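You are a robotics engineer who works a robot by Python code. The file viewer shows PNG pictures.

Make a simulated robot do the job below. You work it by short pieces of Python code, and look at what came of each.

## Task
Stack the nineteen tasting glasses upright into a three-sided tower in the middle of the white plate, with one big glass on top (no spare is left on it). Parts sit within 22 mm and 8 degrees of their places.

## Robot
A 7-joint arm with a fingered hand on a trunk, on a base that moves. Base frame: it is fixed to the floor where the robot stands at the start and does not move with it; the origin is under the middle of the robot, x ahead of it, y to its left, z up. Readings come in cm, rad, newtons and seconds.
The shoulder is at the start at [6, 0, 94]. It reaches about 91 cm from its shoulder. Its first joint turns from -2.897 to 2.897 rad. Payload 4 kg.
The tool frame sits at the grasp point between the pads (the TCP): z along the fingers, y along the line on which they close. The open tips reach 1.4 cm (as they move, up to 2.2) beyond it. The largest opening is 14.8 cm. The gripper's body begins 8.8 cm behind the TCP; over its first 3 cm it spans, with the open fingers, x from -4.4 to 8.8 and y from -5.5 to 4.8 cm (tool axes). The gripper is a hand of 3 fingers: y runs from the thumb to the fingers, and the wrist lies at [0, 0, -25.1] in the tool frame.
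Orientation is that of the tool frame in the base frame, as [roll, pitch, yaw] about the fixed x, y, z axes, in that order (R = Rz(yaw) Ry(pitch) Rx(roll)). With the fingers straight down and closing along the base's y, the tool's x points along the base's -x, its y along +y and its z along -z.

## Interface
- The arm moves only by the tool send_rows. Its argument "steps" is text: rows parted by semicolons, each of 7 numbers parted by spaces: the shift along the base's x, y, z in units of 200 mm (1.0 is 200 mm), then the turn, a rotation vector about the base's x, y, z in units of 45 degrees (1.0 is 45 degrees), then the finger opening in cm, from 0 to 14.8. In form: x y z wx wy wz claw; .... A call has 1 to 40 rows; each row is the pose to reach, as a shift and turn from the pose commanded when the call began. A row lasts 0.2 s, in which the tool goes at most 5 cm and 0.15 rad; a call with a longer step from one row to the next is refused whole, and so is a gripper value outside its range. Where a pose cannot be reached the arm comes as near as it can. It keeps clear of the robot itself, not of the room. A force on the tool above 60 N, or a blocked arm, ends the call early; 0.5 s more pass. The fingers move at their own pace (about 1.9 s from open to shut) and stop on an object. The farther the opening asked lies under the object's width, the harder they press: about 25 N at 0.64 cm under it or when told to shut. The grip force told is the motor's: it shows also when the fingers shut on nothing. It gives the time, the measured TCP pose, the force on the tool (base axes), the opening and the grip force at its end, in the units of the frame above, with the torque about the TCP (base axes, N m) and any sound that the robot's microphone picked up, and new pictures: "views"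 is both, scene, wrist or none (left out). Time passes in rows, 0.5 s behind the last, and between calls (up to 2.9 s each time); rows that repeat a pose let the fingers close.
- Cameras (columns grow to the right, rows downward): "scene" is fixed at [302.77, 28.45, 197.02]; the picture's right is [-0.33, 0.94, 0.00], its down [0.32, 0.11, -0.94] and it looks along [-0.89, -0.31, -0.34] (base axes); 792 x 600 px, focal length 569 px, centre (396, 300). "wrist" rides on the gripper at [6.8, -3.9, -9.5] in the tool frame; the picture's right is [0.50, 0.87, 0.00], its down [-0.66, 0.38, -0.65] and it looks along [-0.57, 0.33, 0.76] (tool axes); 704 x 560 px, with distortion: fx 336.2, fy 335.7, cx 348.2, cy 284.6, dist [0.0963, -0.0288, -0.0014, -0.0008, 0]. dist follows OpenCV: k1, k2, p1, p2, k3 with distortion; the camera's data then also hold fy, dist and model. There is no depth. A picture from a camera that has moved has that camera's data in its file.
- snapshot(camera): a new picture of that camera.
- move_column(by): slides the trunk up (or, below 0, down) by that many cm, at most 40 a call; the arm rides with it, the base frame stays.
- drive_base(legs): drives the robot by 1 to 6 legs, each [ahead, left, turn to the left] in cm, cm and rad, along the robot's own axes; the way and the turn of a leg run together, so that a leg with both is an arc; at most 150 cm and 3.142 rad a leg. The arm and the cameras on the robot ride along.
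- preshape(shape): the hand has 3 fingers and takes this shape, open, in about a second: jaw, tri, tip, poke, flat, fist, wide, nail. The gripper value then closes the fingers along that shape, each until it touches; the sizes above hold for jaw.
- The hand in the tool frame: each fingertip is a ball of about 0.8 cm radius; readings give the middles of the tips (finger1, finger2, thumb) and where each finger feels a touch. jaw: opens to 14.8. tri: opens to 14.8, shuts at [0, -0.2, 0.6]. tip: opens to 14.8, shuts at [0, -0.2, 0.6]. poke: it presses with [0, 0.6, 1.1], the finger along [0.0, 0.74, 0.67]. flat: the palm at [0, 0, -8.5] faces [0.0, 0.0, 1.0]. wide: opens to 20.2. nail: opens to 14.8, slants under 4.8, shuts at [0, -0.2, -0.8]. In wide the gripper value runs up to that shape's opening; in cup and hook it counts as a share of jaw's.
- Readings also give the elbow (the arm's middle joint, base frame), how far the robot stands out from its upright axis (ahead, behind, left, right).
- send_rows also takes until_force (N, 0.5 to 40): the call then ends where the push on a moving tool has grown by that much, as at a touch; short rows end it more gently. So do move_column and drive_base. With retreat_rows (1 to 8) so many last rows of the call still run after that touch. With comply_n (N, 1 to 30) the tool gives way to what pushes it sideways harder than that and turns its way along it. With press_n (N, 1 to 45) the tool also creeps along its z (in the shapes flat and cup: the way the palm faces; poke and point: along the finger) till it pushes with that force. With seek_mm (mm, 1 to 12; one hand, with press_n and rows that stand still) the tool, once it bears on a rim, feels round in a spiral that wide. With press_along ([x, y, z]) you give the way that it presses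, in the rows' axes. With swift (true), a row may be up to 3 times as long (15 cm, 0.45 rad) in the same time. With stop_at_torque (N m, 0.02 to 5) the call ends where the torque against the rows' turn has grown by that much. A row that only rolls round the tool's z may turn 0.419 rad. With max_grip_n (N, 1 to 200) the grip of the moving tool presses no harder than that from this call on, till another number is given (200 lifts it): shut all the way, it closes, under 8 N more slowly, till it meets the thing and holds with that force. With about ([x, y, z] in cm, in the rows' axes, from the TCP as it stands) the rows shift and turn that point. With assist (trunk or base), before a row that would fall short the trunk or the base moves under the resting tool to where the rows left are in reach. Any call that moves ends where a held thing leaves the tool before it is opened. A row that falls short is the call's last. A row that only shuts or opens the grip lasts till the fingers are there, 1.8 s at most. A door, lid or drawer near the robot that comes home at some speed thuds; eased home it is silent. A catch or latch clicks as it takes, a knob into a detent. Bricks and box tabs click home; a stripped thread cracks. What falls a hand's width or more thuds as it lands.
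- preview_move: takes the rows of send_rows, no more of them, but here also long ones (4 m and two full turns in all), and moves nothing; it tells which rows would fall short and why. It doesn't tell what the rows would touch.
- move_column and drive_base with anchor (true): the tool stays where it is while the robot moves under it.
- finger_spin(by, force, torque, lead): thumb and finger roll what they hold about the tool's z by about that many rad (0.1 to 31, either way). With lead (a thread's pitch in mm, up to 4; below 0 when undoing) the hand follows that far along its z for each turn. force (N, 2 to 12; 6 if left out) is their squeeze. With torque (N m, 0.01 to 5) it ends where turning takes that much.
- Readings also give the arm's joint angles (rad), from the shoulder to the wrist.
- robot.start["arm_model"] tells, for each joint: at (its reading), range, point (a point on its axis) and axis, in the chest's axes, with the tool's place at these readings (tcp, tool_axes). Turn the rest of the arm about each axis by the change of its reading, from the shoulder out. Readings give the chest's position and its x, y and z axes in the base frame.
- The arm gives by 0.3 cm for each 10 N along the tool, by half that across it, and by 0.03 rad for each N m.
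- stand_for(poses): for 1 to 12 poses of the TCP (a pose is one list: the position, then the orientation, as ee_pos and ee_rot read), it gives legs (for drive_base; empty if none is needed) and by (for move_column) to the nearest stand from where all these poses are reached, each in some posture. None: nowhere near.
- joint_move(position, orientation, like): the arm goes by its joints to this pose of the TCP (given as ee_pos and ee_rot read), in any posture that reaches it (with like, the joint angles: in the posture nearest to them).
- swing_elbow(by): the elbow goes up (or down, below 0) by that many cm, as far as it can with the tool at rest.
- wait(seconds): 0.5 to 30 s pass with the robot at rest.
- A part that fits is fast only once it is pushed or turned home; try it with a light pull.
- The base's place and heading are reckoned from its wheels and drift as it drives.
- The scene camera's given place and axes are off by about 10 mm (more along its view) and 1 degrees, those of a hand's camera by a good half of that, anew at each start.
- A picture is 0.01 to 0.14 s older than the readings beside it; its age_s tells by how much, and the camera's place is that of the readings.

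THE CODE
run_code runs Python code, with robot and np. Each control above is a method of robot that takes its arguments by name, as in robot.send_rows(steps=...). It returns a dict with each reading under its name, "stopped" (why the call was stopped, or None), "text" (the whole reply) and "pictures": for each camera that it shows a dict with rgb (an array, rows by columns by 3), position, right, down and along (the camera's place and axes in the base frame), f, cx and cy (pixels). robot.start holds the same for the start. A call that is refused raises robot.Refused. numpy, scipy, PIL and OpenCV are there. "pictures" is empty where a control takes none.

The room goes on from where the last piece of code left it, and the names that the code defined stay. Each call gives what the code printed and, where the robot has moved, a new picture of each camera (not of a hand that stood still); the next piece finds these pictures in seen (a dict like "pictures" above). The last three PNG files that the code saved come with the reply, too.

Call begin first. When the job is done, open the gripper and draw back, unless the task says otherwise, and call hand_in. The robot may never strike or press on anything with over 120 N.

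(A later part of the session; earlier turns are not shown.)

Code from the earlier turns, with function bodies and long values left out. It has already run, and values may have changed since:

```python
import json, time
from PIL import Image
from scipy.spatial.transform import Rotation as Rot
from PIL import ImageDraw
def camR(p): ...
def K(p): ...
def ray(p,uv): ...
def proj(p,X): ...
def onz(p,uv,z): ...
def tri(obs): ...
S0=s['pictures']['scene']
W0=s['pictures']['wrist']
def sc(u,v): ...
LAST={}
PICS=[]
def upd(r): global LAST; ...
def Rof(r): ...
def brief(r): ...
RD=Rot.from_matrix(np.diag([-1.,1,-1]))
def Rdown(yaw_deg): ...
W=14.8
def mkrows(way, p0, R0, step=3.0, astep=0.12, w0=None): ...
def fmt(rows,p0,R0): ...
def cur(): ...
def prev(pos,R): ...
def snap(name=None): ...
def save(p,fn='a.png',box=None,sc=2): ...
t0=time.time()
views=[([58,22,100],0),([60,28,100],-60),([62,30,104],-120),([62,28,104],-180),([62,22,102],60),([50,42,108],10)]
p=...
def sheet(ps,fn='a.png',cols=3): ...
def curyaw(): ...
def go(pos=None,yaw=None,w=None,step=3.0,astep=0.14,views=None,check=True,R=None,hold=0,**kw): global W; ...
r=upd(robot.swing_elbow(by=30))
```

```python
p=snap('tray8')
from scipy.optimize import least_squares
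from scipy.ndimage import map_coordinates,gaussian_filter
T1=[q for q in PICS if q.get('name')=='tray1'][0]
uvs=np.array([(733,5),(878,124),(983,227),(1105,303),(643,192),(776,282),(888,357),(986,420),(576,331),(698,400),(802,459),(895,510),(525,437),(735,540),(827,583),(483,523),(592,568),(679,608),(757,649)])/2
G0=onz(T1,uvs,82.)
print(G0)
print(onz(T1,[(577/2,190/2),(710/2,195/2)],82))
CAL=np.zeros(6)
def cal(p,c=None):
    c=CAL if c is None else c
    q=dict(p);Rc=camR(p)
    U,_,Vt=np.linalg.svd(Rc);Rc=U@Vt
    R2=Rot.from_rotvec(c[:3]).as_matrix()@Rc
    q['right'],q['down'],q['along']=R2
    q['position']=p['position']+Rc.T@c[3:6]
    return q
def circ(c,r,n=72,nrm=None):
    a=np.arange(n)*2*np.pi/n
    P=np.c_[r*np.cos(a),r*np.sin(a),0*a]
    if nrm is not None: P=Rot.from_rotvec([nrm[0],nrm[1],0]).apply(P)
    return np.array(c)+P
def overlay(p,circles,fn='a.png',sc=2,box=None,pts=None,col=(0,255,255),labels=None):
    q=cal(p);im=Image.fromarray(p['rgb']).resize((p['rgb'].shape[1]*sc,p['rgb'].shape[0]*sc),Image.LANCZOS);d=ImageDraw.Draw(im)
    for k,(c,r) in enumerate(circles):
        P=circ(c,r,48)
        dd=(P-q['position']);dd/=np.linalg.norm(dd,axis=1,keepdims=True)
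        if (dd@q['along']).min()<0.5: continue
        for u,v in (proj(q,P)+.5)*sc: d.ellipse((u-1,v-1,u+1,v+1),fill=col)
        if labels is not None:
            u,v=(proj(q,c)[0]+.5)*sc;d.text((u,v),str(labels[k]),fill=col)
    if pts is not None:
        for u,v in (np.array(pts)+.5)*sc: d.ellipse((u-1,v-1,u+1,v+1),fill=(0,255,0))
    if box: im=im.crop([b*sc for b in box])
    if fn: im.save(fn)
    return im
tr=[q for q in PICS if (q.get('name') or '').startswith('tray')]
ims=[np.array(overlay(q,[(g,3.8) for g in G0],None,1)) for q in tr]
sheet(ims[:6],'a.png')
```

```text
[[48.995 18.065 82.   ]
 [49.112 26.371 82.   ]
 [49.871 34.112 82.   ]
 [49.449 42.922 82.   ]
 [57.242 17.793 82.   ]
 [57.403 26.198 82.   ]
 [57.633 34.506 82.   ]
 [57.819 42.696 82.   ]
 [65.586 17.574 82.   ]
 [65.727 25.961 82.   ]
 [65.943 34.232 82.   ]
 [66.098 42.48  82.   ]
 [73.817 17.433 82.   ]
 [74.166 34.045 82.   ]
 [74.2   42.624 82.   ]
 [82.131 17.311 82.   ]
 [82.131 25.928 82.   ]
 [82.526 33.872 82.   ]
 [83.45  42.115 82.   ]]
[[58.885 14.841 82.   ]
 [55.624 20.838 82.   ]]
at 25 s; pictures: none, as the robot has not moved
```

View /workdir/runs/start0/a.png

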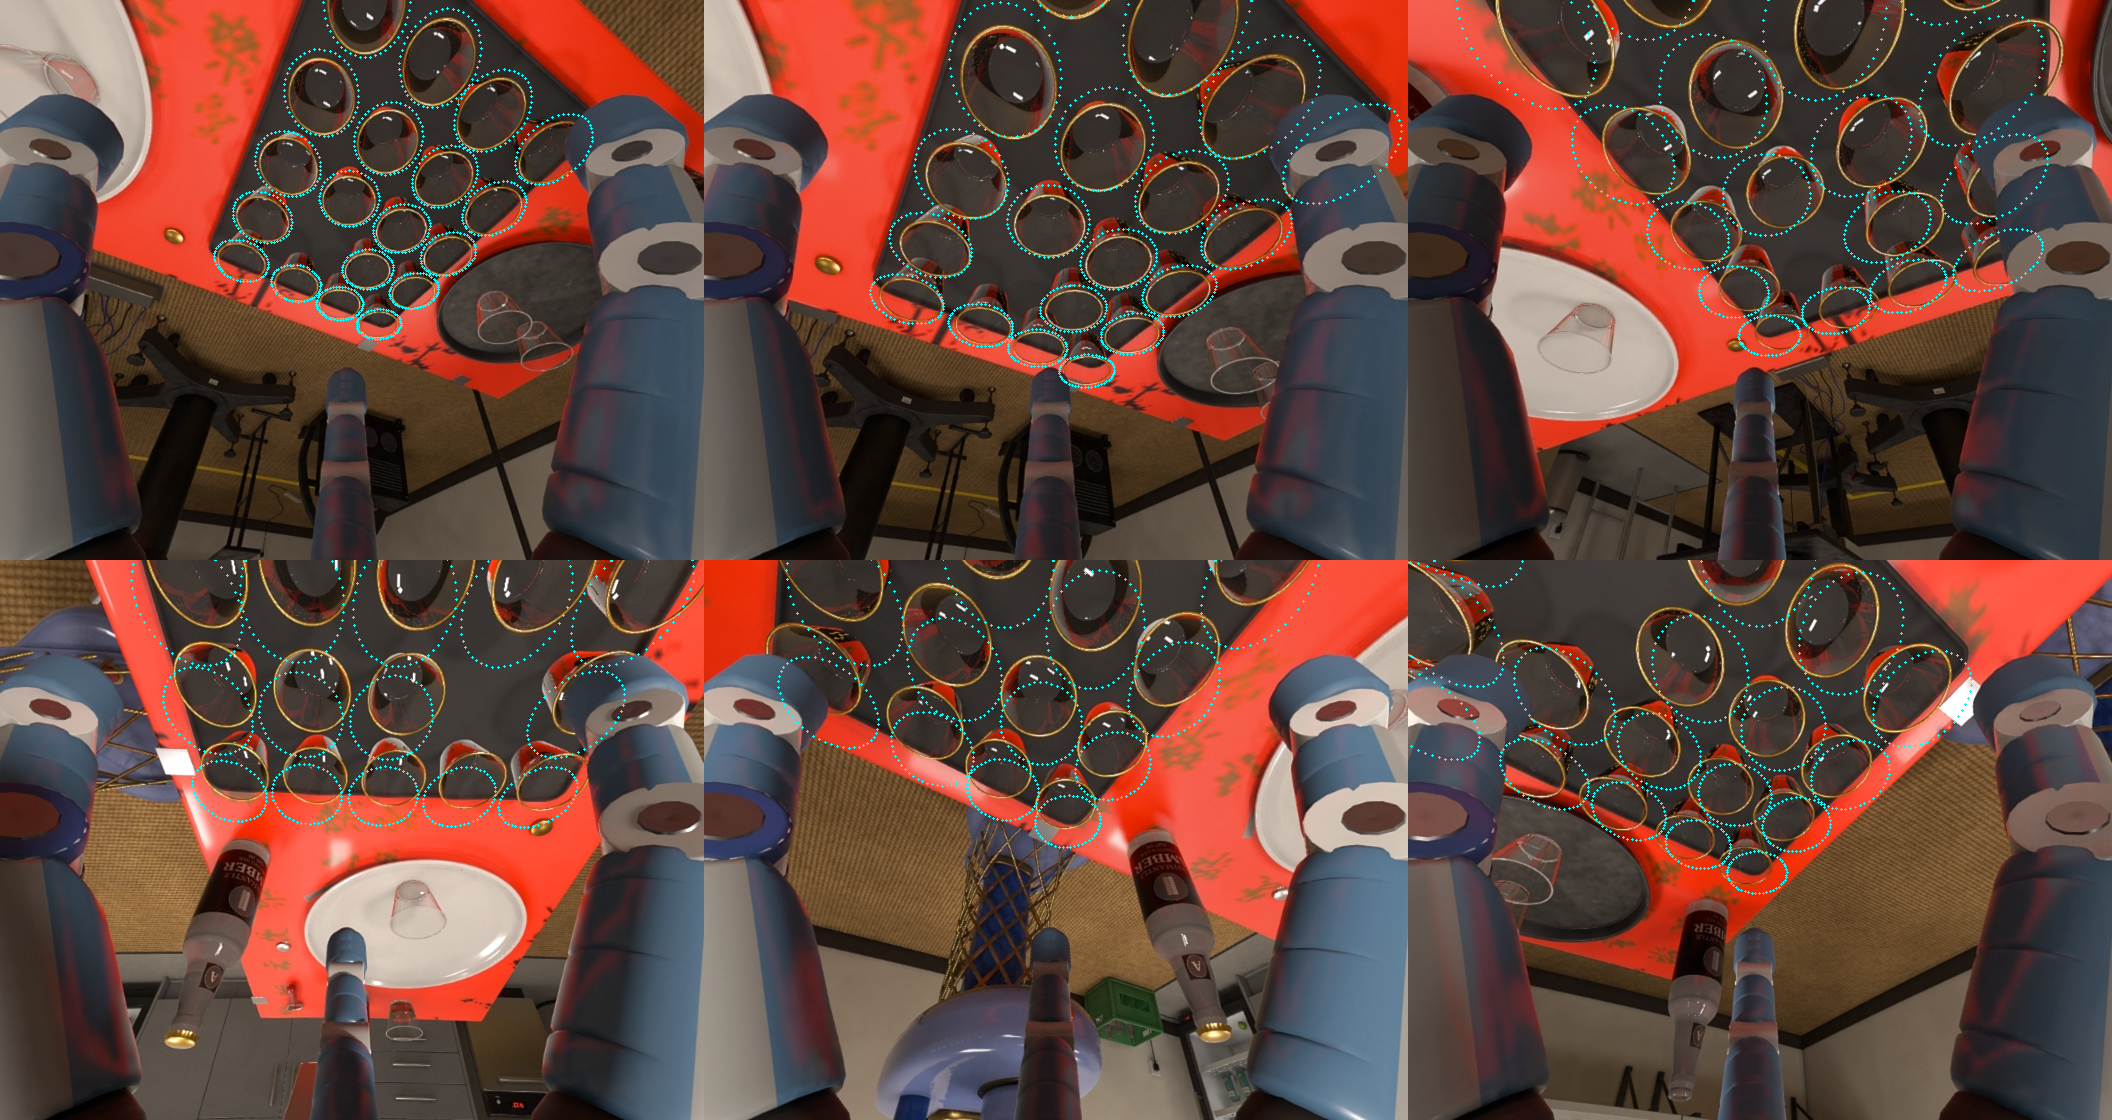

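```python
from scipy.spatial import cKDTree
def ridges(p,th=1.2,sig=1.0,mode='gold'):
    a=p['rgb'].astype(float)
    if mode=='gold': I=a[...,1]*1.0-a[...,2]*0.8
    elif mode=='gb': I=a[...,1]-a[...,2]
    elif mode=='bright': I=a[...,1]
    elif mode=='dark': I=-a[...,1]
    Ix=gaussian_filter(I,sig,order=(0,1));Iy=gaussian_filter(I,sig,order=(1,0))
    Ixx=gaussian_filter(I,sig,order=(0,2));Iyy=gaussian_filter(I,sig,order=(2,0));Ixy=gaussian_filter(I,sig,order=(1,1))
    tr_=(Ixx+Iyy)/2;df=np.sqrt(((Ixx-Iyy)/2)**2+Ixy**2);l=tr_-df
    th_=0.5*np.arctan2(2*Ixy,Ixx-Iyy)+np.pi/2
    nx,ny=np.cos(th_),np.sin(th_)
    t=-(Ix*nx+Iy*ny)/np.where(l<-1e-6,l,-1e-6)
    m=(l<-th)&(np.abs(t*nx)<=.55)&(np.abs(t*ny)<=.55)
    if mode in('gold','gb'):
        g=gaussian_filter(a,(0.6,0.6,0))
        m&=(g[...,1]-g[...,2]>14)&(g[...,1]>60)
    m[:3]=0;m[-3:]=0;m[:,:3]=0;m[:,-3:]=0
    v,u=np.nonzero(m)
    return np.c_[u+(t*nx)[m],v+(t*ny)[m]],np.c_[nx[m],ny[m]],-l[m]
for q in tr: q['rg']=ridges(q,5)
obs=[(0,i,uvs[i]) for i in range(1,19)]+[(3,0,(234,210)),(3,4,(315,210)),(3,8,(394,211)),(3,12,(471,220)),(3,15,(549,223)),(4,0,(362,241)),(4,4,(409,184)),(5,3,(337,301)),(5,2,(375,254)),(2,15,(364,324)),(1,18,(384,372)),(1,9,(347,226))]
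def f(x):
    return np.concatenate([proj(cal(tr[k],np.r_[x[:3],0,0,0]),[*x[4+2*i:6+2*i],x[3]])[0]-uv for k,i,uv in obs]+[x[:3]*100])
o=least_squares(f,np.r_[0,0,0,80,G0[:,:2].ravel()]);x=o.x;print(x[:4],np.abs(o.fun).max())
X=np.r_[x[:3],0,0,0,x[3],3.55,x[4:]]
def assoc(q,c,r,tol,n=60):
    P=circ(c,r,n);dd=(P-q['position']);dd/=np.linalg.norm(dd,axis=1,keepdims=True)
    ok=dd@q['along']>0.55
    uv=proj(q,P);tg=np.roll(uv,-1,0)-np.roll(uv,1,0);tg/=np.linalg.norm(tg,axis=1,keepdims=True)+1e-9
    pts,nr,st=q['rg']
    if len(pts)==0: return np.zeros(0,int),np.zeros((0,2)),np.zeros((0,2))
    if 'kd' not in q or q['kd'].n!=len(pts): q['kd']=cKDTree(pts)
    d,j=q['kd'].query(uv)
    ok&=(d<tol)&(np.abs((nr[j]*tg).sum(1))<0.35)
    return np.nonzero(ok)[0],pts[j[ok]],np.c_[-tg[ok,1],tg[ok,0]]
for q in tr: q['kd']=cKDTree(q['rg'][0])
use=[q for q in tr if q['name']!='tray7']
for tol in [7,5,3,2.5,2]:
    A=[]
    for q in use:
        qc=cal(q,X[:6]);L=[]
        for i in range(19):
            idx,pt,nr=assoc(qc,[*X[8+2*i:10+2*i],X[6]],X[7],tol)
            if len(idx)>15: L.append((np.full(len(idx),i),idx*2*np.pi/60,pt,nr))
        A.append([np.concatenate(z) for z in zip(*L)])
    def f(X,split=False):
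        out=[]
        for q,(gi,an,pt,nr) in zip(use,A):
            C=X[8:].reshape(-1,2)[gi]
            P=np.c_[C[:,0]+X[7]*np.cos(an),C[:,1]+X[7]*np.sin(an),np.full(len(an),X[6])]
            out.append(((proj(cal(q,X[:6]),P)-pt)*nr).sum(1))
        return out if split else np.concatenate(out+[X[3:6]*2])
    o=least_squares(f,X,loss='soft_l1',f_scale=0.7);X=o.x
    print(tol,X[:8],[round(float(np.std(z)),2) for z in f(X,True)],len(o.fun))
print(np.degrees(X[:3]));G=X[8:].reshape(-1,2);print(G)
CAL=X[:6].copy()
sheet([np.array(overlay(q,[([*g,X[6]],X[7]) for g in G],None,1)) for q in use][:6],'a.png')
```

```text
[ 0.017 -0.013  0.024 79.668] 5.109330675202671
7 [  0.015   0.001  -0.002   0.     12.307 -14.01   99.543   3.419] [0.77, 1.22, 1.31, 1.45, 0.8, 1.13, 0.96] 4896
5 [  0.015   0.003  -0.006   0.033  13.429 -15.338 101.337   3.426] [0.76, 0.81, 0.74, 1.59, 0.83, 1.16, 0.83] 5259
3 [  0.016   0.004  -0.008   0.026  13.542 -15.472 101.612   3.418] [0.72, 0.75, 0.69, 1.31, 0.88, 1.11, 0.73] 5130
2.5 [  0.016   0.004  -0.008   0.03   13.658 -15.603 101.827   3.415] [0.7, 0.73, 0.65, 1.14, 0.89, 1.08, 0.69] 5042
2 [  0.016   0.004  -0.008   0.041  13.762 -15.704 102.035   3.408] [0.66, 0.68, 0.57, 0.96, 0.9, 0.99, 0.64] 4866
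[ 0.94   0.237 -0.468]
[[49.699 18.975]
 [50.003 27.368]
 [50.93  35.298]
 [50.594 44.481]
 [58.266 18.651]
 [58.559 27.14 ]
 [58.851 35.645]
 [59.128 44.201]
 [66.764 18.362]
 [67.087 26.865]
 [67.398 35.353]
 [67.674 43.884]
 [75.284 18.055]
 [76.013 35.112]
 [76.183 44.042]
 [83.905 17.672]
 [84.099 26.622]
 [84.616 34.803]
 [85.76  43.407]]
at 25 s; pictures: none, as the robot has not moved
```

```python
def Rtilt(yaw,t,side=0):
    # tilt so that the camera looks more straight down (t>0)
    R=Rdown(yaw);az=np.radians(yaw+30)
    ax=np.array([-np.sin(az),np.cos(az),0]);ax2=np.array([np.cos(az),np.sin(az),0])
    return Rot.from_rotvec(ax2*np.radians(side))*Rot.from_rotvec(ax*np.radians(t))*R
n0=len(PICS)
r=go([58,26,104],-170)
for q,R in [([66,28,104],Rtilt(-170,35)),([66,28,106],Rtilt(-190,30,15))]:
    print(prev(q,R)[:60]);r=go(q,R=R);brief(r);snap('trayT')
r=go([56,26,106],-100);r=go([54,26,106],-30)
for q,R in [([50,28,106],Rtilt(-30,20)),([50,24,104],Rtilt(-10,0,25)),([52,32,104],Rtilt(-30,0,-25))]:
    print(prev(q,R)[:60]);r=go(q,R=R);brief(r);snap('trayT')
r=go([53,38,104],10);snap('trayBig')
sheet(PICS[n0:]);print(LAST['elbow'],LAST['joint angles'])
```

```text
every row is in reach
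fingertips at the last pose, as now be
t 27.4 pos [66.06, 28.08, 103.88] rot [-2.813, -0.515, 0.095] F [-0.9, 0.2, -0.3] w 14.81 gf 0.2 stop None
every row is in reach
fingertips at the last pose, as now be
t 28.5 pos [65.93, 28.03, 106.19] rot [-3.107, -0.582, -0.112] F [0.1, -0.4, 0.2] w 14.81 gf 0.1 stop None
every row is in reach
fingertips at the last pose, as now be
t 34.5 pos [50.19, 28.08, 106.02] rot [-2.964, -0.305, 2.587] F [-0.7, 0.3, -0.7] w 14.81 gf 0.2 stop None
every row is in reach
fingertips at the last pose, as now be
t 35.9 pos [49.79, 24.12, 104.07] rot [2.762, -0.202, 3.01] F [-0.4, -0.7, -0.2] w 14.81 gf 0.0 stop None
every row is in reach
fingertips at the last pose, as now be
t 37.8 pos [52.07, 31.9, 103.88] rot [-2.76, 0.208, 2.65] F [-0.1, -0.1, 0.0] w 14.81 gf 0.1 stop None
[29.81, 15.29, 132.26] [-0.525, 0.892, 0.347, 0.93, -0.272, 1.356, -0.944]
at 39 s; pictures: scene, wrist
```

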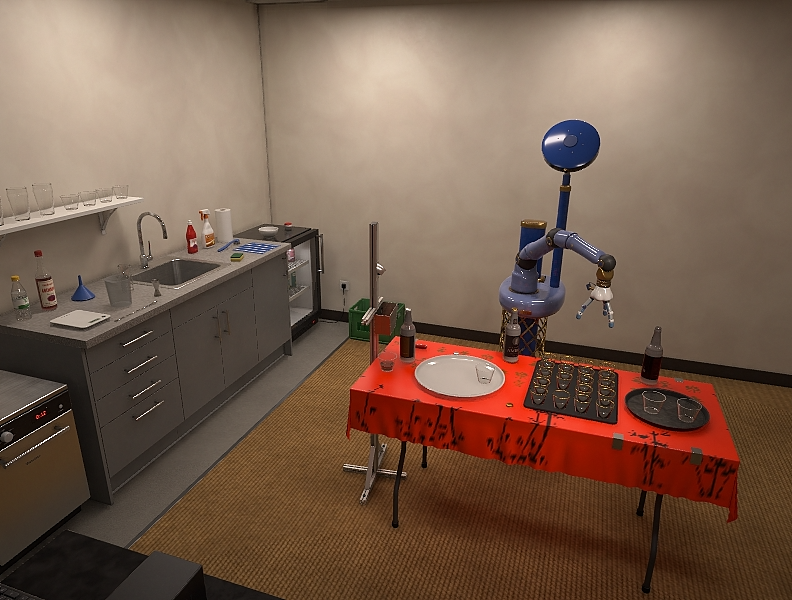

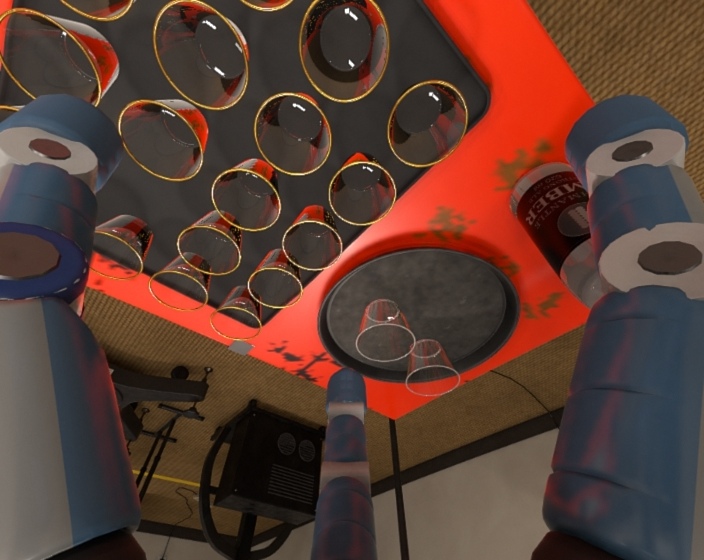

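```python
from scipy.sparse import lil_matrix
use=[q for q in PICS if (q.get('name') or '').startswith('tray') and q['name']!='tray7']
for q in use:
    if 'rg' not in q: q['rg']=ridges(q,5);q['kd']=cKDTree(q['rg'][0])
N=len(use)
X0=np.r_[X[:3],0,0,0,X[6]-np.hypot(X[4],X[5]),X[7:],np.zeros(6*N)]
def pc(X,k): return cal(use[k],X[:6]+X[46+6*k:52+6*k])
Xb=X0.copy()
for tol in [10,7,5,3,2]:
    A=[]
    for k,q in enumerate(use):
        qc=pc(Xb,k);L=[]
        for i in range(19):
            idx,pt,nr=assoc(qc,[*Xb[8+2*i:10+2*i],Xb[6]],Xb[7],tol)
            if len(idx)>15: L.append((np.full(len(idx),i),idx*2*np.pi/60,pt,nr))
        A.append([np.concatenate(z) for z in zip(*L)])
    def f(X,split=False):
        out=[]
        for k,(gi,an,pt,nr) in enumerate(A):
            C=X[8:46].reshape(-1,2)[gi]
            P=np.c_[C[:,0]+X[7]*np.cos(an),C[:,1]+X[7]*np.sin(an),np.full(len(an),X[6])]
            out.append(((proj(pc(X,k),P)-pt)*nr).sum(1))
        if split: return out
        r=np.concatenate(out);r=np.sign(r)*np.sqrt(2*0.25*(np.sqrt(1+r*r/0.25)-1))
        return np.r_[r,X[3:6]/0.6,(X[46:].reshape(-1,6)/[.002,.002,.002,.07,.07,.07]).ravel()]
    o=least_squares(f,Xb,x_scale='jac',max_nfev=12);Xb=o.x
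    print(tol,Xb[:8],[round(float(np.std(z)),2) for z in f(Xb,True)],len(o.fun))
print(np.degrees(Xb[:3]));G=Xb[8:46].reshape(-1,2);print(G)
print(Xb[46:].reshape(-1,6)*[1000,1000,1000,1,1,1])
CAL=Xb[:6].copy()
```

```text
10 [ 0.01   0.006 -0.     0.222  0.108  0.065 80.215  3.479] [0.18, 0.17, 0.19, 0.27, 0.19, 0.2, 0.21, 0.27, 0.21, 0.55, 0.6, 0.26, 0.89] 11295
7 [ 0.01   0.005  0.001  0.203  0.118  0.098 80.263  3.481] [0.16, 0.18, 0.18, 0.2, 0.17, 0.18, 0.17, 0.2, 0.2, 0.17, 0.18, 0.18, 0.19] 11417
5 [ 0.01   0.005  0.001  0.203  0.118  0.096 80.264  3.481] [0.16, 0.18, 0.18, 0.2, 0.17, 0.17, 0.16, 0.2, 0.19, 0.17, 0.17, 0.17, 0.18] 11349
3 [ 0.01   0.005  0.001  0.202  0.117  0.095 80.262  3.482] [0.16, 0.15, 0.17, 0.2, 0.17, 0.17, 0.16, 0.2, 0.19, 0.17, 0.17, 0.17, 0.18] 11282
2 [ 0.01   0.005  0.001  0.201  0.12   0.093 80.266  3.482] [0.15, 0.15, 0.17, 0.2, 0.17, 0.17, 0.16, 0.17, 0.19, 0.16, 0.17, 0.17, 0.17] 11203
[0.584 0.292 0.048]
[[49.577 18.681]
 [49.807 27.408]
 [50.674 35.498]
 [50.261 44.856]
 [58.301 18.456]
 [58.533 27.18 ]
 [58.766 35.903]
 [58.993 44.634]
 [67.023 18.232]
 [67.258 26.957]
 [67.497 35.683]
 [67.721 44.411]
 [75.744 18.001]
 [76.223 35.461]
 [76.372 44.575]
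 [84.475 17.772]
 [84.544 26.896]
 [84.956 35.232]
 [86.016 43.911]]
[[-0.549 -1.812 -2.497  0.117  0.048  0.027]
 [-1.841  0.228 -3.253 -0.003 -0.077 -0.005]
 [-4.002  2.284  3.416 -0.068  0.01  -0.069]
 [ 0.846 -9.643  9.393 -0.076  0.005  0.065]
 [-1.805 -2.548  5.512 -0.075 -0.048 -0.031]
 [ 0.733  0.845 -2.129 -0.082 -0.018  0.146]
 [ 1.496 -0.379 -3.879  0.07   0.097 -0.037]
 [ 2.954 -1.137 -4.204  0.092  0.009  0.031]
 [ 0.671  4.038  4.065  0.054 -0.014 -0.121]
 [ 1.626 -0.471 -0.478  0.095 -0.025  0.041]
 [ 2.155 -0.249 -0.28  -0.063 -0.023 -0.089]
 [ 0.526 -0.83  -1.062  0.005  0.013  0.049]
 [-2.811  9.672 -4.603 -0.065  0.026 -0.006]]
at 39 s; pictures: none, as the robot has not moved
```

```python
ZR=Xb[6];RR=Xb[7]
def posefit(q,circles,tols=(8,4,2)):
    if 'rg' not in q: q['rg']=ridges(q,5)
    d=np.zeros(6)
    for tol in tols:
        qc=cal(q,CAL+d);L=[]
        for c,r in circles:
            idx,pt,nr=assoc(qc,c,r,tol)
            if len(idx)>15: L.append((circ(c,r,60)[idx],pt,nr))
        P,pt,nr=[np.concatenate(z) for z in zip(*L)]
        f=lambda d: np.r_[((proj(cal(q,CAL+d),P)-pt)*nr).sum(1),d/[.01,.01,.01,.3,.3,.3]*.3]
        o=least_squares(f,d,loss='soft_l1',f_scale=.5);d=o.x
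    return d*[1000,1000,1000,1,1,1],np.std(o.fun)
TC=[([*g,ZR],RR) for g in G]
print(posefit(PICS[-1],TC),LAST['ee_pos'],LAST['ee_rot'],PICS[-1]['age_s'])
upd(robot.wait(seconds=1));p=snap('tb2');print(posefit(p,TC),LAST['ee_pos'],LAST['ee_rot'])
upd(robot.wait(seconds=1));p=snap('tb3');print(posefit(p,TC),LAST['ee_pos'],LAST['ee_rot'])
save(p,'a.png',(310,240,530,420),6)
save([q for q in PICS if q.get('name')=='plate1'][0],'b.png',(340,210,440,310),10)
save([q for q in PICS if q.get('name')=='tray3'][0],'c.png',(110,280,230,400),8)
```

```text
(array([-4.175, 11.654, -3.942,  0.013,  0.066,  0.035]), np.float64(0.15561146159522374)) [53.03, 38.02, 103.98] [3.141, 0.0, -2.961] 0.107
(array([ 0.08 , -2.121, -1.542, -0.088,  0.083,  0.068]), np.float64(0.16146401128660345)) [53.02, 38.01, 103.98] [3.138, 0.0, -2.967]
(array([ 0.079, -2.155, -1.57 , -0.087,  0.082,  0.069]), np.float64(0.1629873937766597)) [53.02, 38.01, 103.98] [3.138, 0.0, -2.967]
at 41 s; pictures: scene, wrist, a.png, b.png, c.png
```

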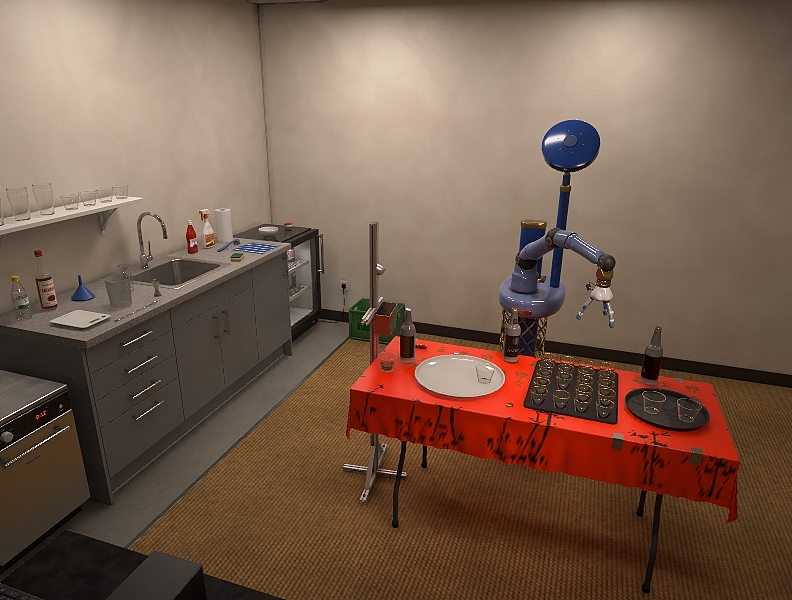

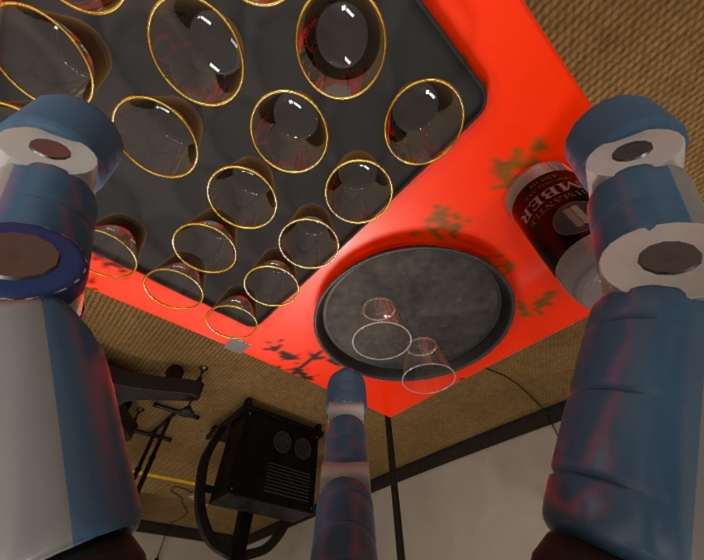

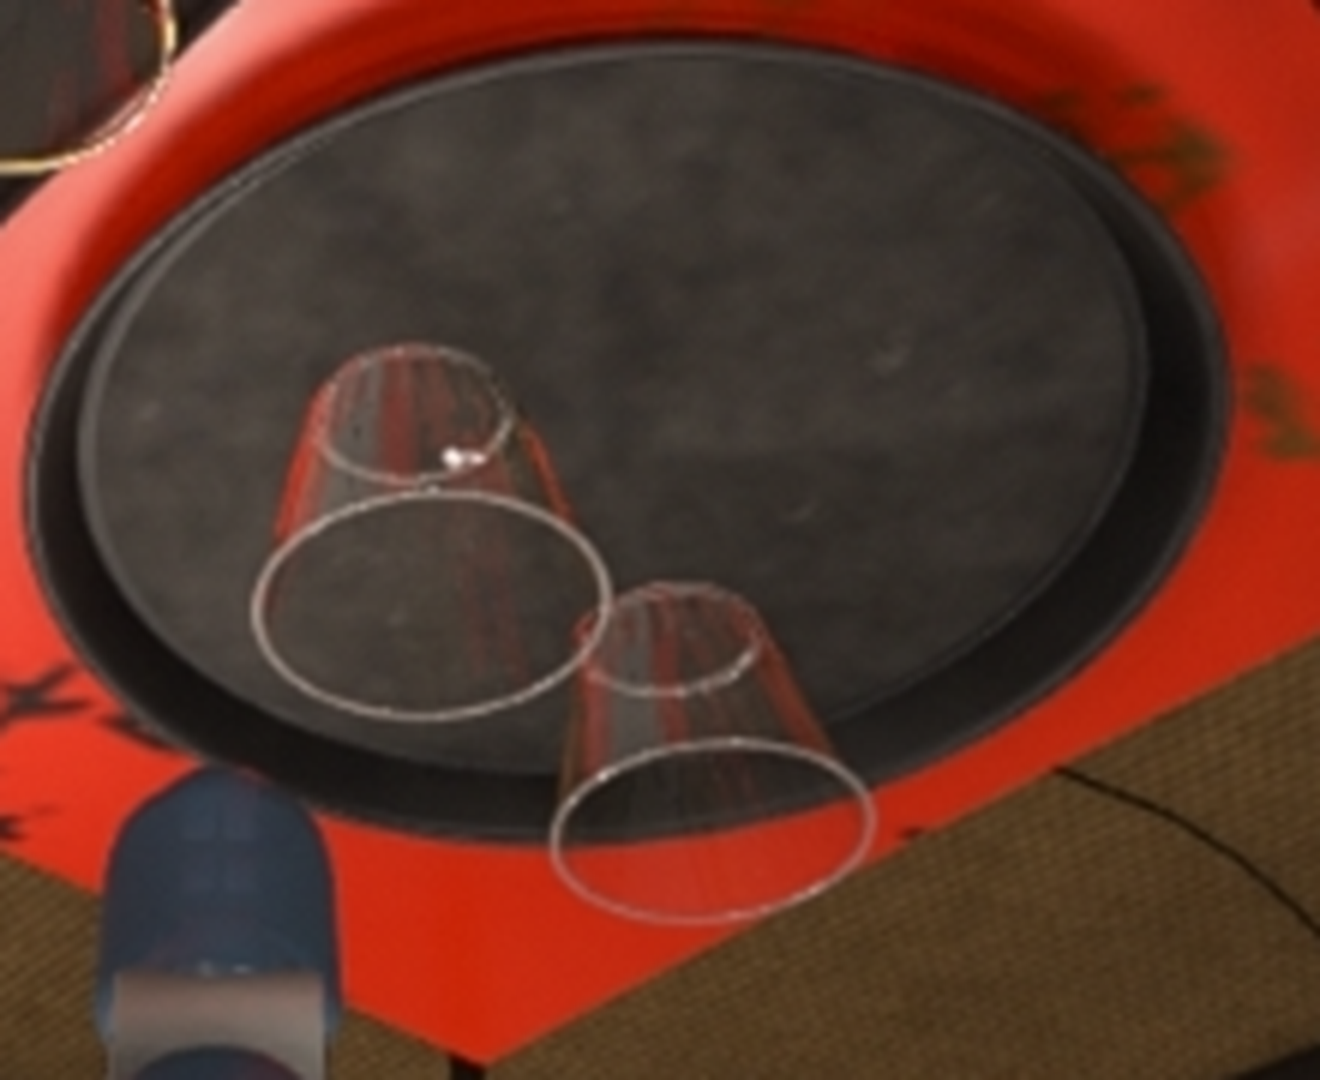

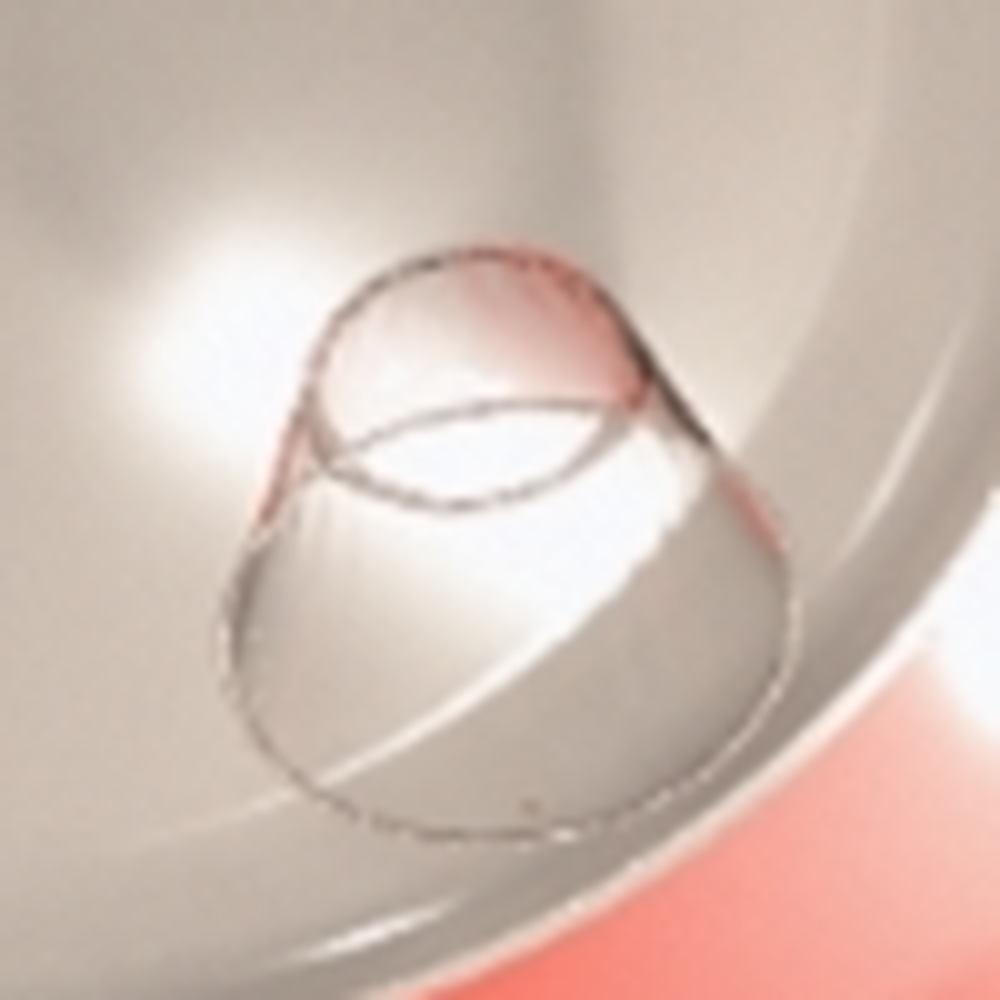

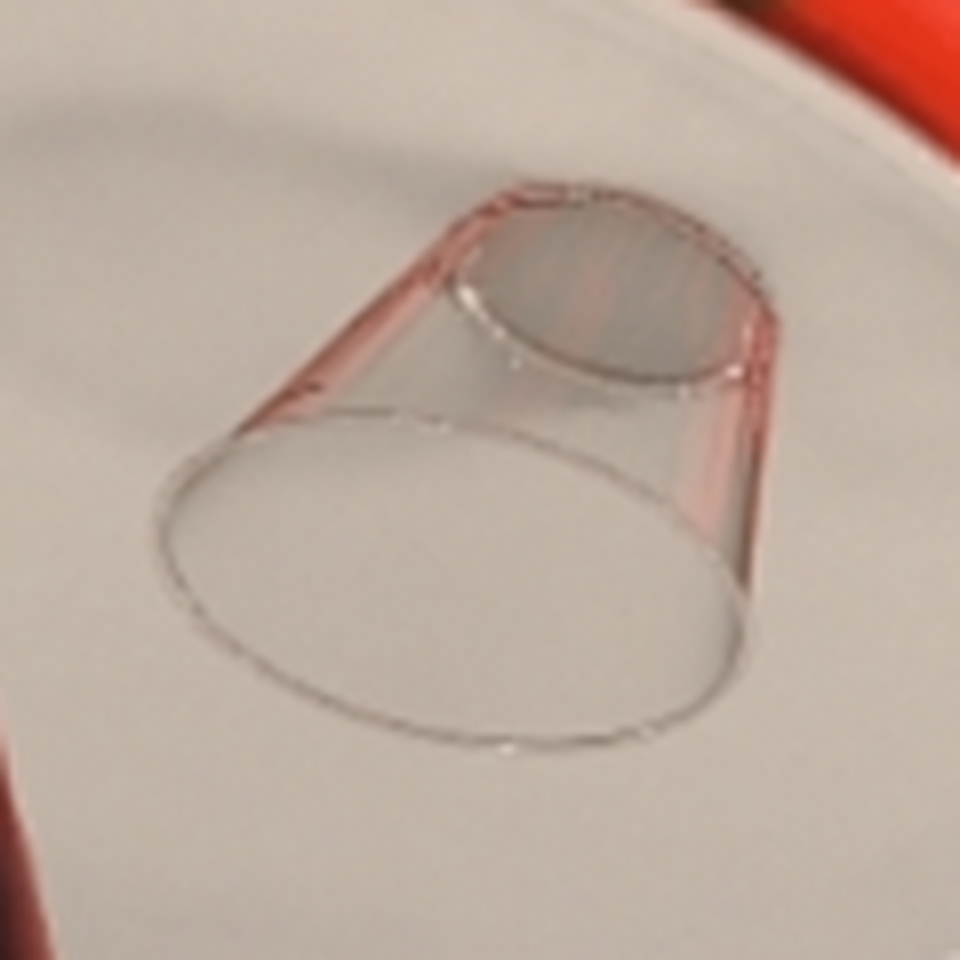

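```python
def byname(n): return [q for q in PICS if q.get('name')==n][-1]
def pcal(q):
    for k,u in enumerate(use):
        if u is q: return pc(Xb,k)
    return cal(q)
def fitcirc(obs,x0,fixz=None):
    def f(x):
        z=x[2] if fixz is None else fixz
        out=[]
        for q,uv in obs:
            P=onz(pcal(q),uv,z);out.append(np.hypot(P[:,0]-x[0],P[:,1]-x[1])-x[3])
        return np.concatenate(out)
    o=least_squares(f,x0);return o.x,float(np.std(o.fun))
cv=lambda pts,o,sc: np.array(pts)/sc+o-0.5
pl1=byname('plate1');t3=byname('tray3');tb=byname('tb3')
print('plate glass rim',fitcirc([(pl1,cv([(225,640),(300,780),(480,838),(700,770),(795,620),(720,460),(540,402),(330,465)],(340,210),10)),(t3,cv([(162,525),(240,432),(380,412),(560,452),(700,545),(745,620),(650,732),(510,747),(300,680)],(110,280),8))],[72,-8,81,4]))
print('plate glass base',fitcirc([(pl1,cv([(315,390),(480,248),(650,380),(460,507)],(340,210),10)),(t3,cv([(450,275),(560,185),(700,220),(778,320),(650,385),(520,345)],(110,280),8))],[72,-8,75,2.5]))
print('big1',fitcirc([(tb,cv([(255,612),(300,530),(440,490),(570,528),(608,600),(560,675),(420,717),(300,685)],(310,240),6)),(T1,cv([(957,657),(1005,622),(1064,648),(1010,686)],(0,0),2))],[75,62,81,4]))
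print('big2',fitcirc([(tb,cv([(553,840),(600,777),(735,741),(840,765),(872,820),(820,885),(700,920),(590,895)],(310,240),6)),(T1,cv([(1042,720),(1090,686),(1145,705),(1090,740)],(0,0),2))],[78,74,81,4]))
print('big1 base',fitcirc([(tb,cv([(312,420),(410,343),(513,410),(420,482)],(310,240),6)),(T1,cv([(957,605),(988,583),(1018,600),(985,622)],(0,0),2))],[75,62,75,2.5]))
print('plate',fitcirc([(pl1,cv([(367,385),(440,213),(630,145),(830,220),(917,420),(850,565),(660,638),(450,560)],(0,0),2)),(W0,cv([(198,550),(260,455),(400,422),(600,480),(711,620),(650,728),(510,768),(300,700)],(0,0),2))],[70,-20,76,20]))
print('caps',tri([(cal(pl1),(396.5,329.5)),(pcal(T1),(174,235.5)),(pcal(byname('tray2')),(124.5,264.5))]))
```

```text
plate glass rim (array([73.298, -6.967, 81.323,  4.335]), 0.07314848414604808)
plate glass base (array([73.204, -6.835, 74.687,  2.708]), 0.07392187542354618)
big1 (array([74.288, 62.475, 81.31 ,  4.404]), 0.0325649590865184)
big2 (array([76.594, 75.572, 81.012,  4.398]), 0.05840470436521139)
big1 base (array([73.61 , 61.708, 75.645,  2.659]), 0.0978554523211741)
plate (array([ 74.491, -18.211,  76.182,  20.274]), 0.23265304562218922)
caps (array([90.035,  6.91 , 74.074]), [0.09509680817872816, 0.15530957401711679, 0.12102687451642533])
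at 41 s; pictures: none, as the robot has not moved
```

```python
r=go([54,24,106],0)
def grip(w,n=1,**kw):
    global W
    r=upd(robot.send_rows(steps='; '.join(['0 0 0 0 0 0 %.3f'%w]*n),**kw));W=w;return r
def look(name=None,t=0.6):
    upd(robot.wait(seconds=t));return snap(name)
n0=len(PICS)
for w in [9,7.5,6.5,3]:
    r=grip(w,2);p=look('w%.1f'%w);print(w,LAST['width'],LAST['fingertips'],LAST['ee_pos'])
sheet(PICS[n0:],'a.png',2)
grip(7.5,2)
r2=robot.snapshot(camera='scene');save(r2['pictures']['scene'],'b.png',(530,240,610,340),10)
```

```text
9 9.01 [[4.55, 2.62, 0.57], [-4.55, 2.6, 0.63], [0.07, -5.33, 0.6]] [53.99, 24.0, 105.8]
7.5 7.44 [[3.94, 2.33, 0.58], [-3.9, 2.24, 0.61], [-0.01, -4.53, 0.66]] [53.99, 24.01, 105.8]
6.5 6.42 [[3.39, 2.08, 0.64], [-3.48, 1.97, 0.59], [0.0, -4.13, 0.58]] [53.99, 24.0, 105.8]
3 2.94 [[1.87, 1.04, 0.62], [-1.96, 1.26, 0.6], [0.08, -2.32, 0.63]] [53.99, 24.0, 105.8]
at 52 s; pictures: scene, wrist, a.png, b.png
```

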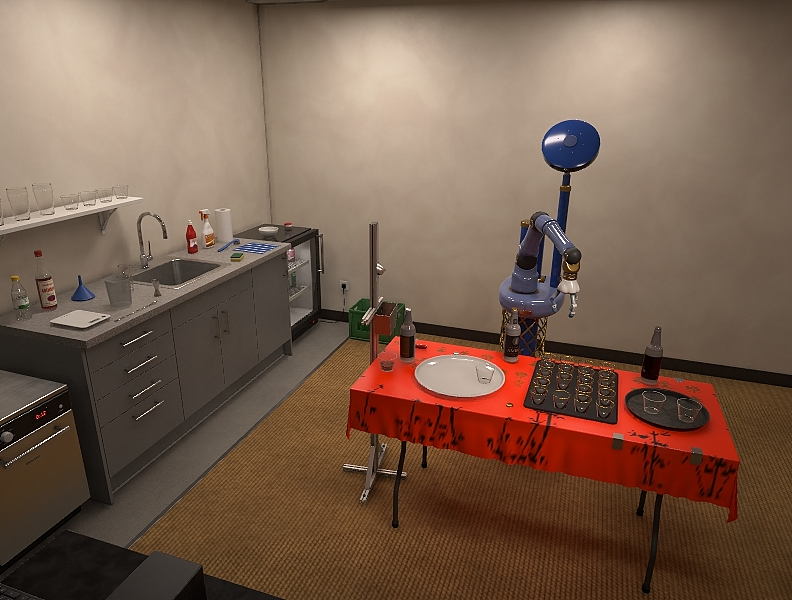

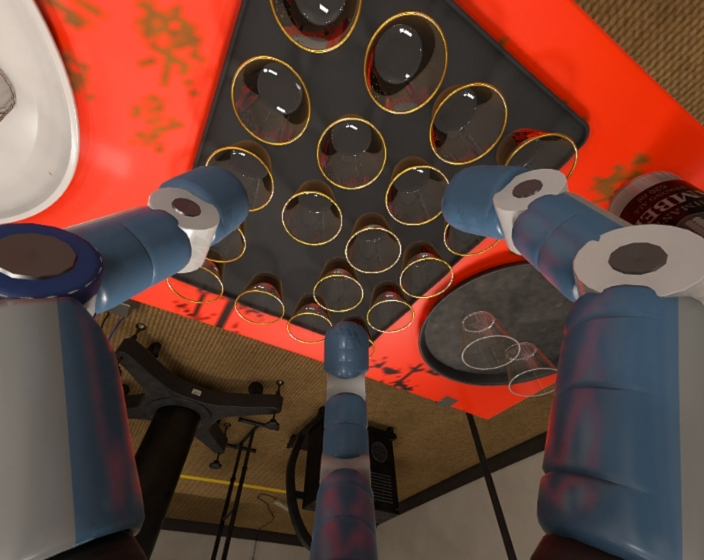

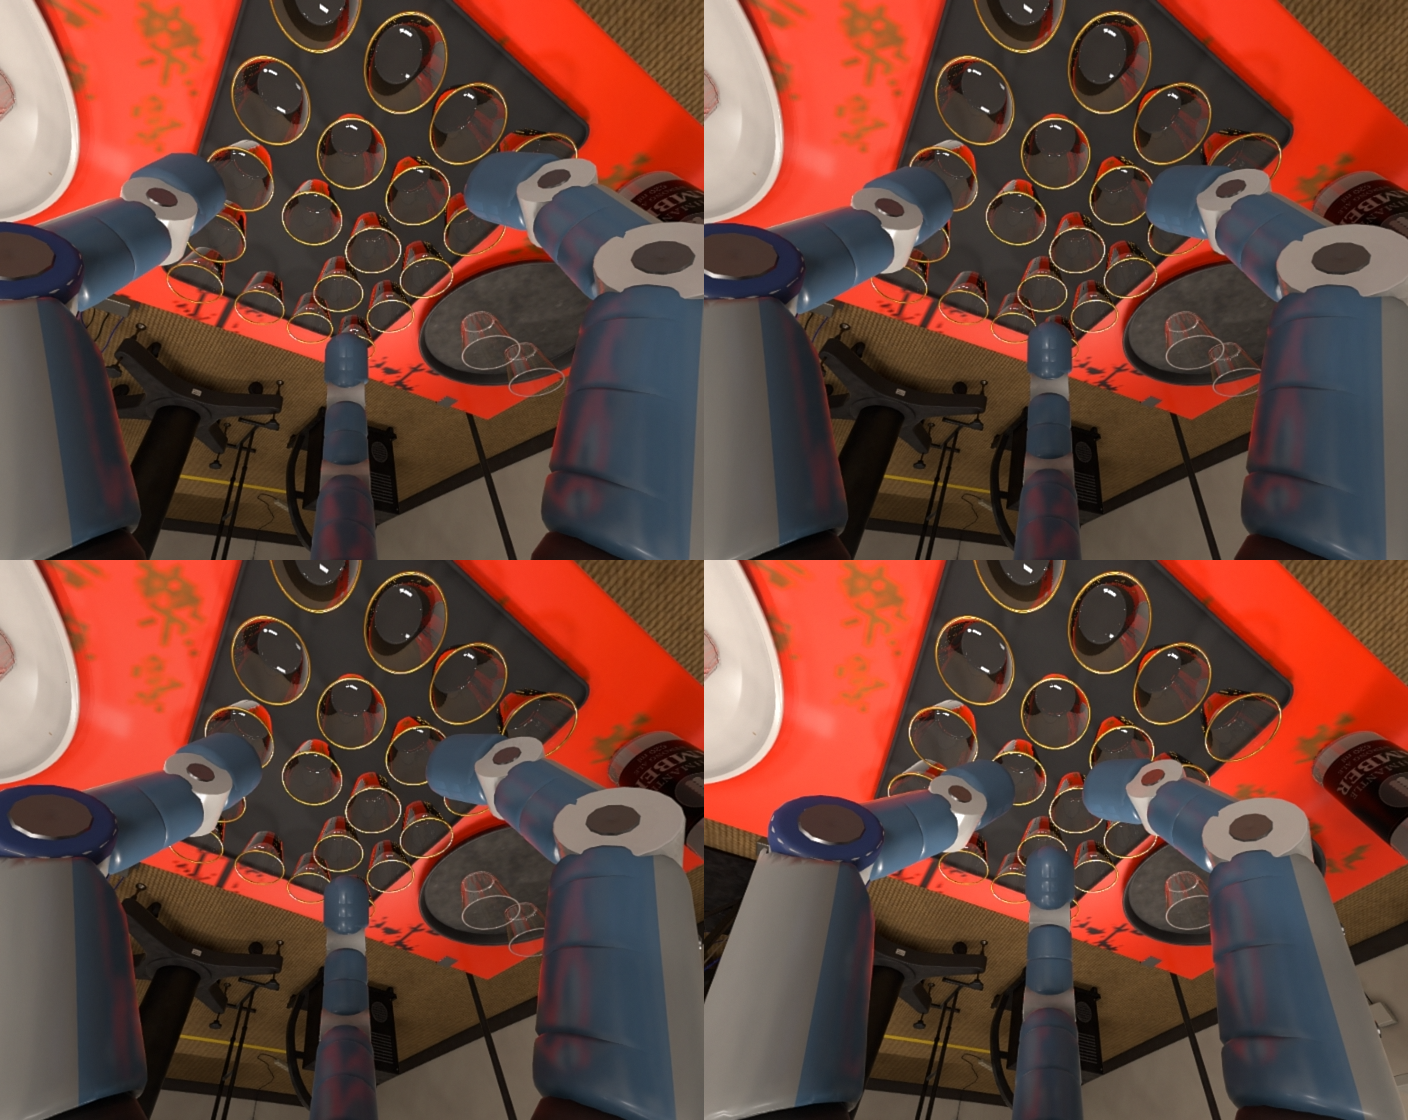

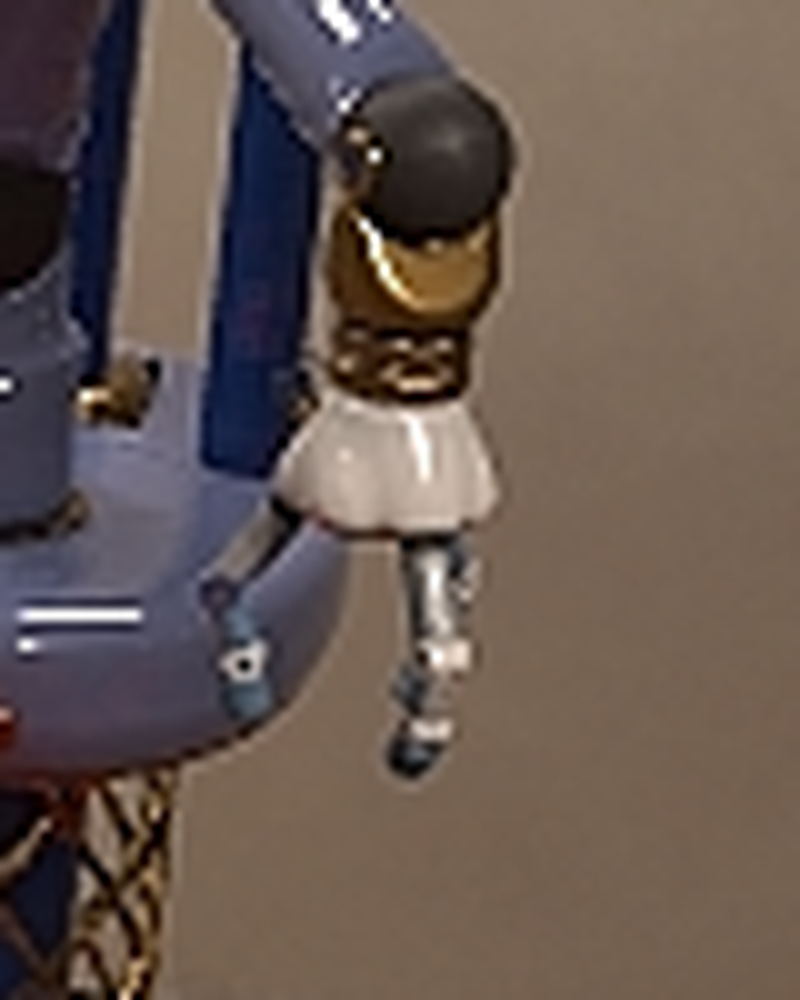

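```python
def toolcam(p):
    q=cal(p);R=p['ee_R'];t=dict(q)
    t['position']=R.T@(q['position']-p['ee_pos'])
    for k in('right','down','along'): t[k]=R.T@q[k]
    return t
tc=toolcam(byname('w7.5'));print(tc['position'],tc['along'])
for off in (0.9,1.0,1.1):
  for uv in [(185,207),(33,256)]:
    d=ray(tc,uv)[0];t=(off-tc['position'][0])/d[0];print(off,tc['position']+d*t)
print(proj(tc,byname('w7.5')['ee_pos']*0+np.array([[3.94,2.33,.58],[-3.9,2.24,.61],[0,-4.53,.66]])))
im=Image.fromarray(byname('w7.5')['rgb']).resize((1408,1120),Image.LANCZOS);d=ImageDraw.Draw(im)
for c in [[3.94,2.33,.58],[-3.9,2.24,.61],[0,-4.53,.66]]:
    c=np.array(c);v=c-tc['position'];v/=np.linalg.norm(v);a=np.cross(v,[0,0,1]);a/=np.linalg.norm(a);b=np.cross(v,a)
    for t in np.arange(0,6.28,.15):
        u,vv=(proj(tc,c+.8*(a*np.cos(t)+b*np.sin(t)))[0]+.5)*2;d.ellipse((u-1,vv-1,u+1,vv+1),fill=(0,255,0))
im.crop((200,250,1200,850)).resize((1500,900)).save('a.png')
p1=byname('p1')
print('table edge',onz(cal(W0),np.array([(300,0),(600,215),(900,395),(1150,540)])/2,73.8))
print('cloth hem',onz(cal(W0),np.array([(620,100),(820,230),(1080,380)])/2,58))
print('bottle2 cap',tri([(cal(W0),(478,403)),(cal(p1),(434,263)),(pcal(byname('tray4')),(180,478))]))
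print('bottle1',onz(cal(pl1),np.array([(343,100),(300,5),(300,160)])/2,74))
print('bottle3 top',tri([(pcal(byname('tray6')),(272,533)),(S0,(658.5,328))]))
```

```text
[ 6.95  -3.713 -9.475] [-0.573  0.326  0.752]
0.9 [ 0.9   -5.259 -1.287]
0.9 [ 0.9   -6.67  -4.452]
1.0 [ 1.    -5.233 -1.422]
1.0 [ 1.    -6.621 -4.535]
1.1 [ 1.1   -5.208 -1.557]
1.1 [ 1.1   -6.572 -4.618]
[[462.973 212.239]
 [343.853 341.272]
 [223.758 209.933]]
table edge [[ 39.124 -37.714  73.8  ]
 [ 40.071 -22.242  73.8  ]
 [ 39.959  -0.206  73.8  ]
 [ 40.103  24.835  73.8  ]]
cloth hem [[ 37.401 -23.723  58.   ]
 [ 36.941  -6.688  58.   ]
 [ 35.635  21.128  58.   ]]
bottle2 cap (array([ 46.047,   0.707, 100.548]), [1.7128640949016716, 0.2124441742858713, 1.2399958477888589])
bottle1 [[ 63.584 -42.908  74.   ]
 [ 60.545 -45.49   74.   ]
 [ 67.904 -44.537  74.   ]]
bottle3 top (array([ 48.647,  59.889, 101.109]), [3.058937280082561, 0.5907241608373904])
at 52 s; pictures: a.png
```

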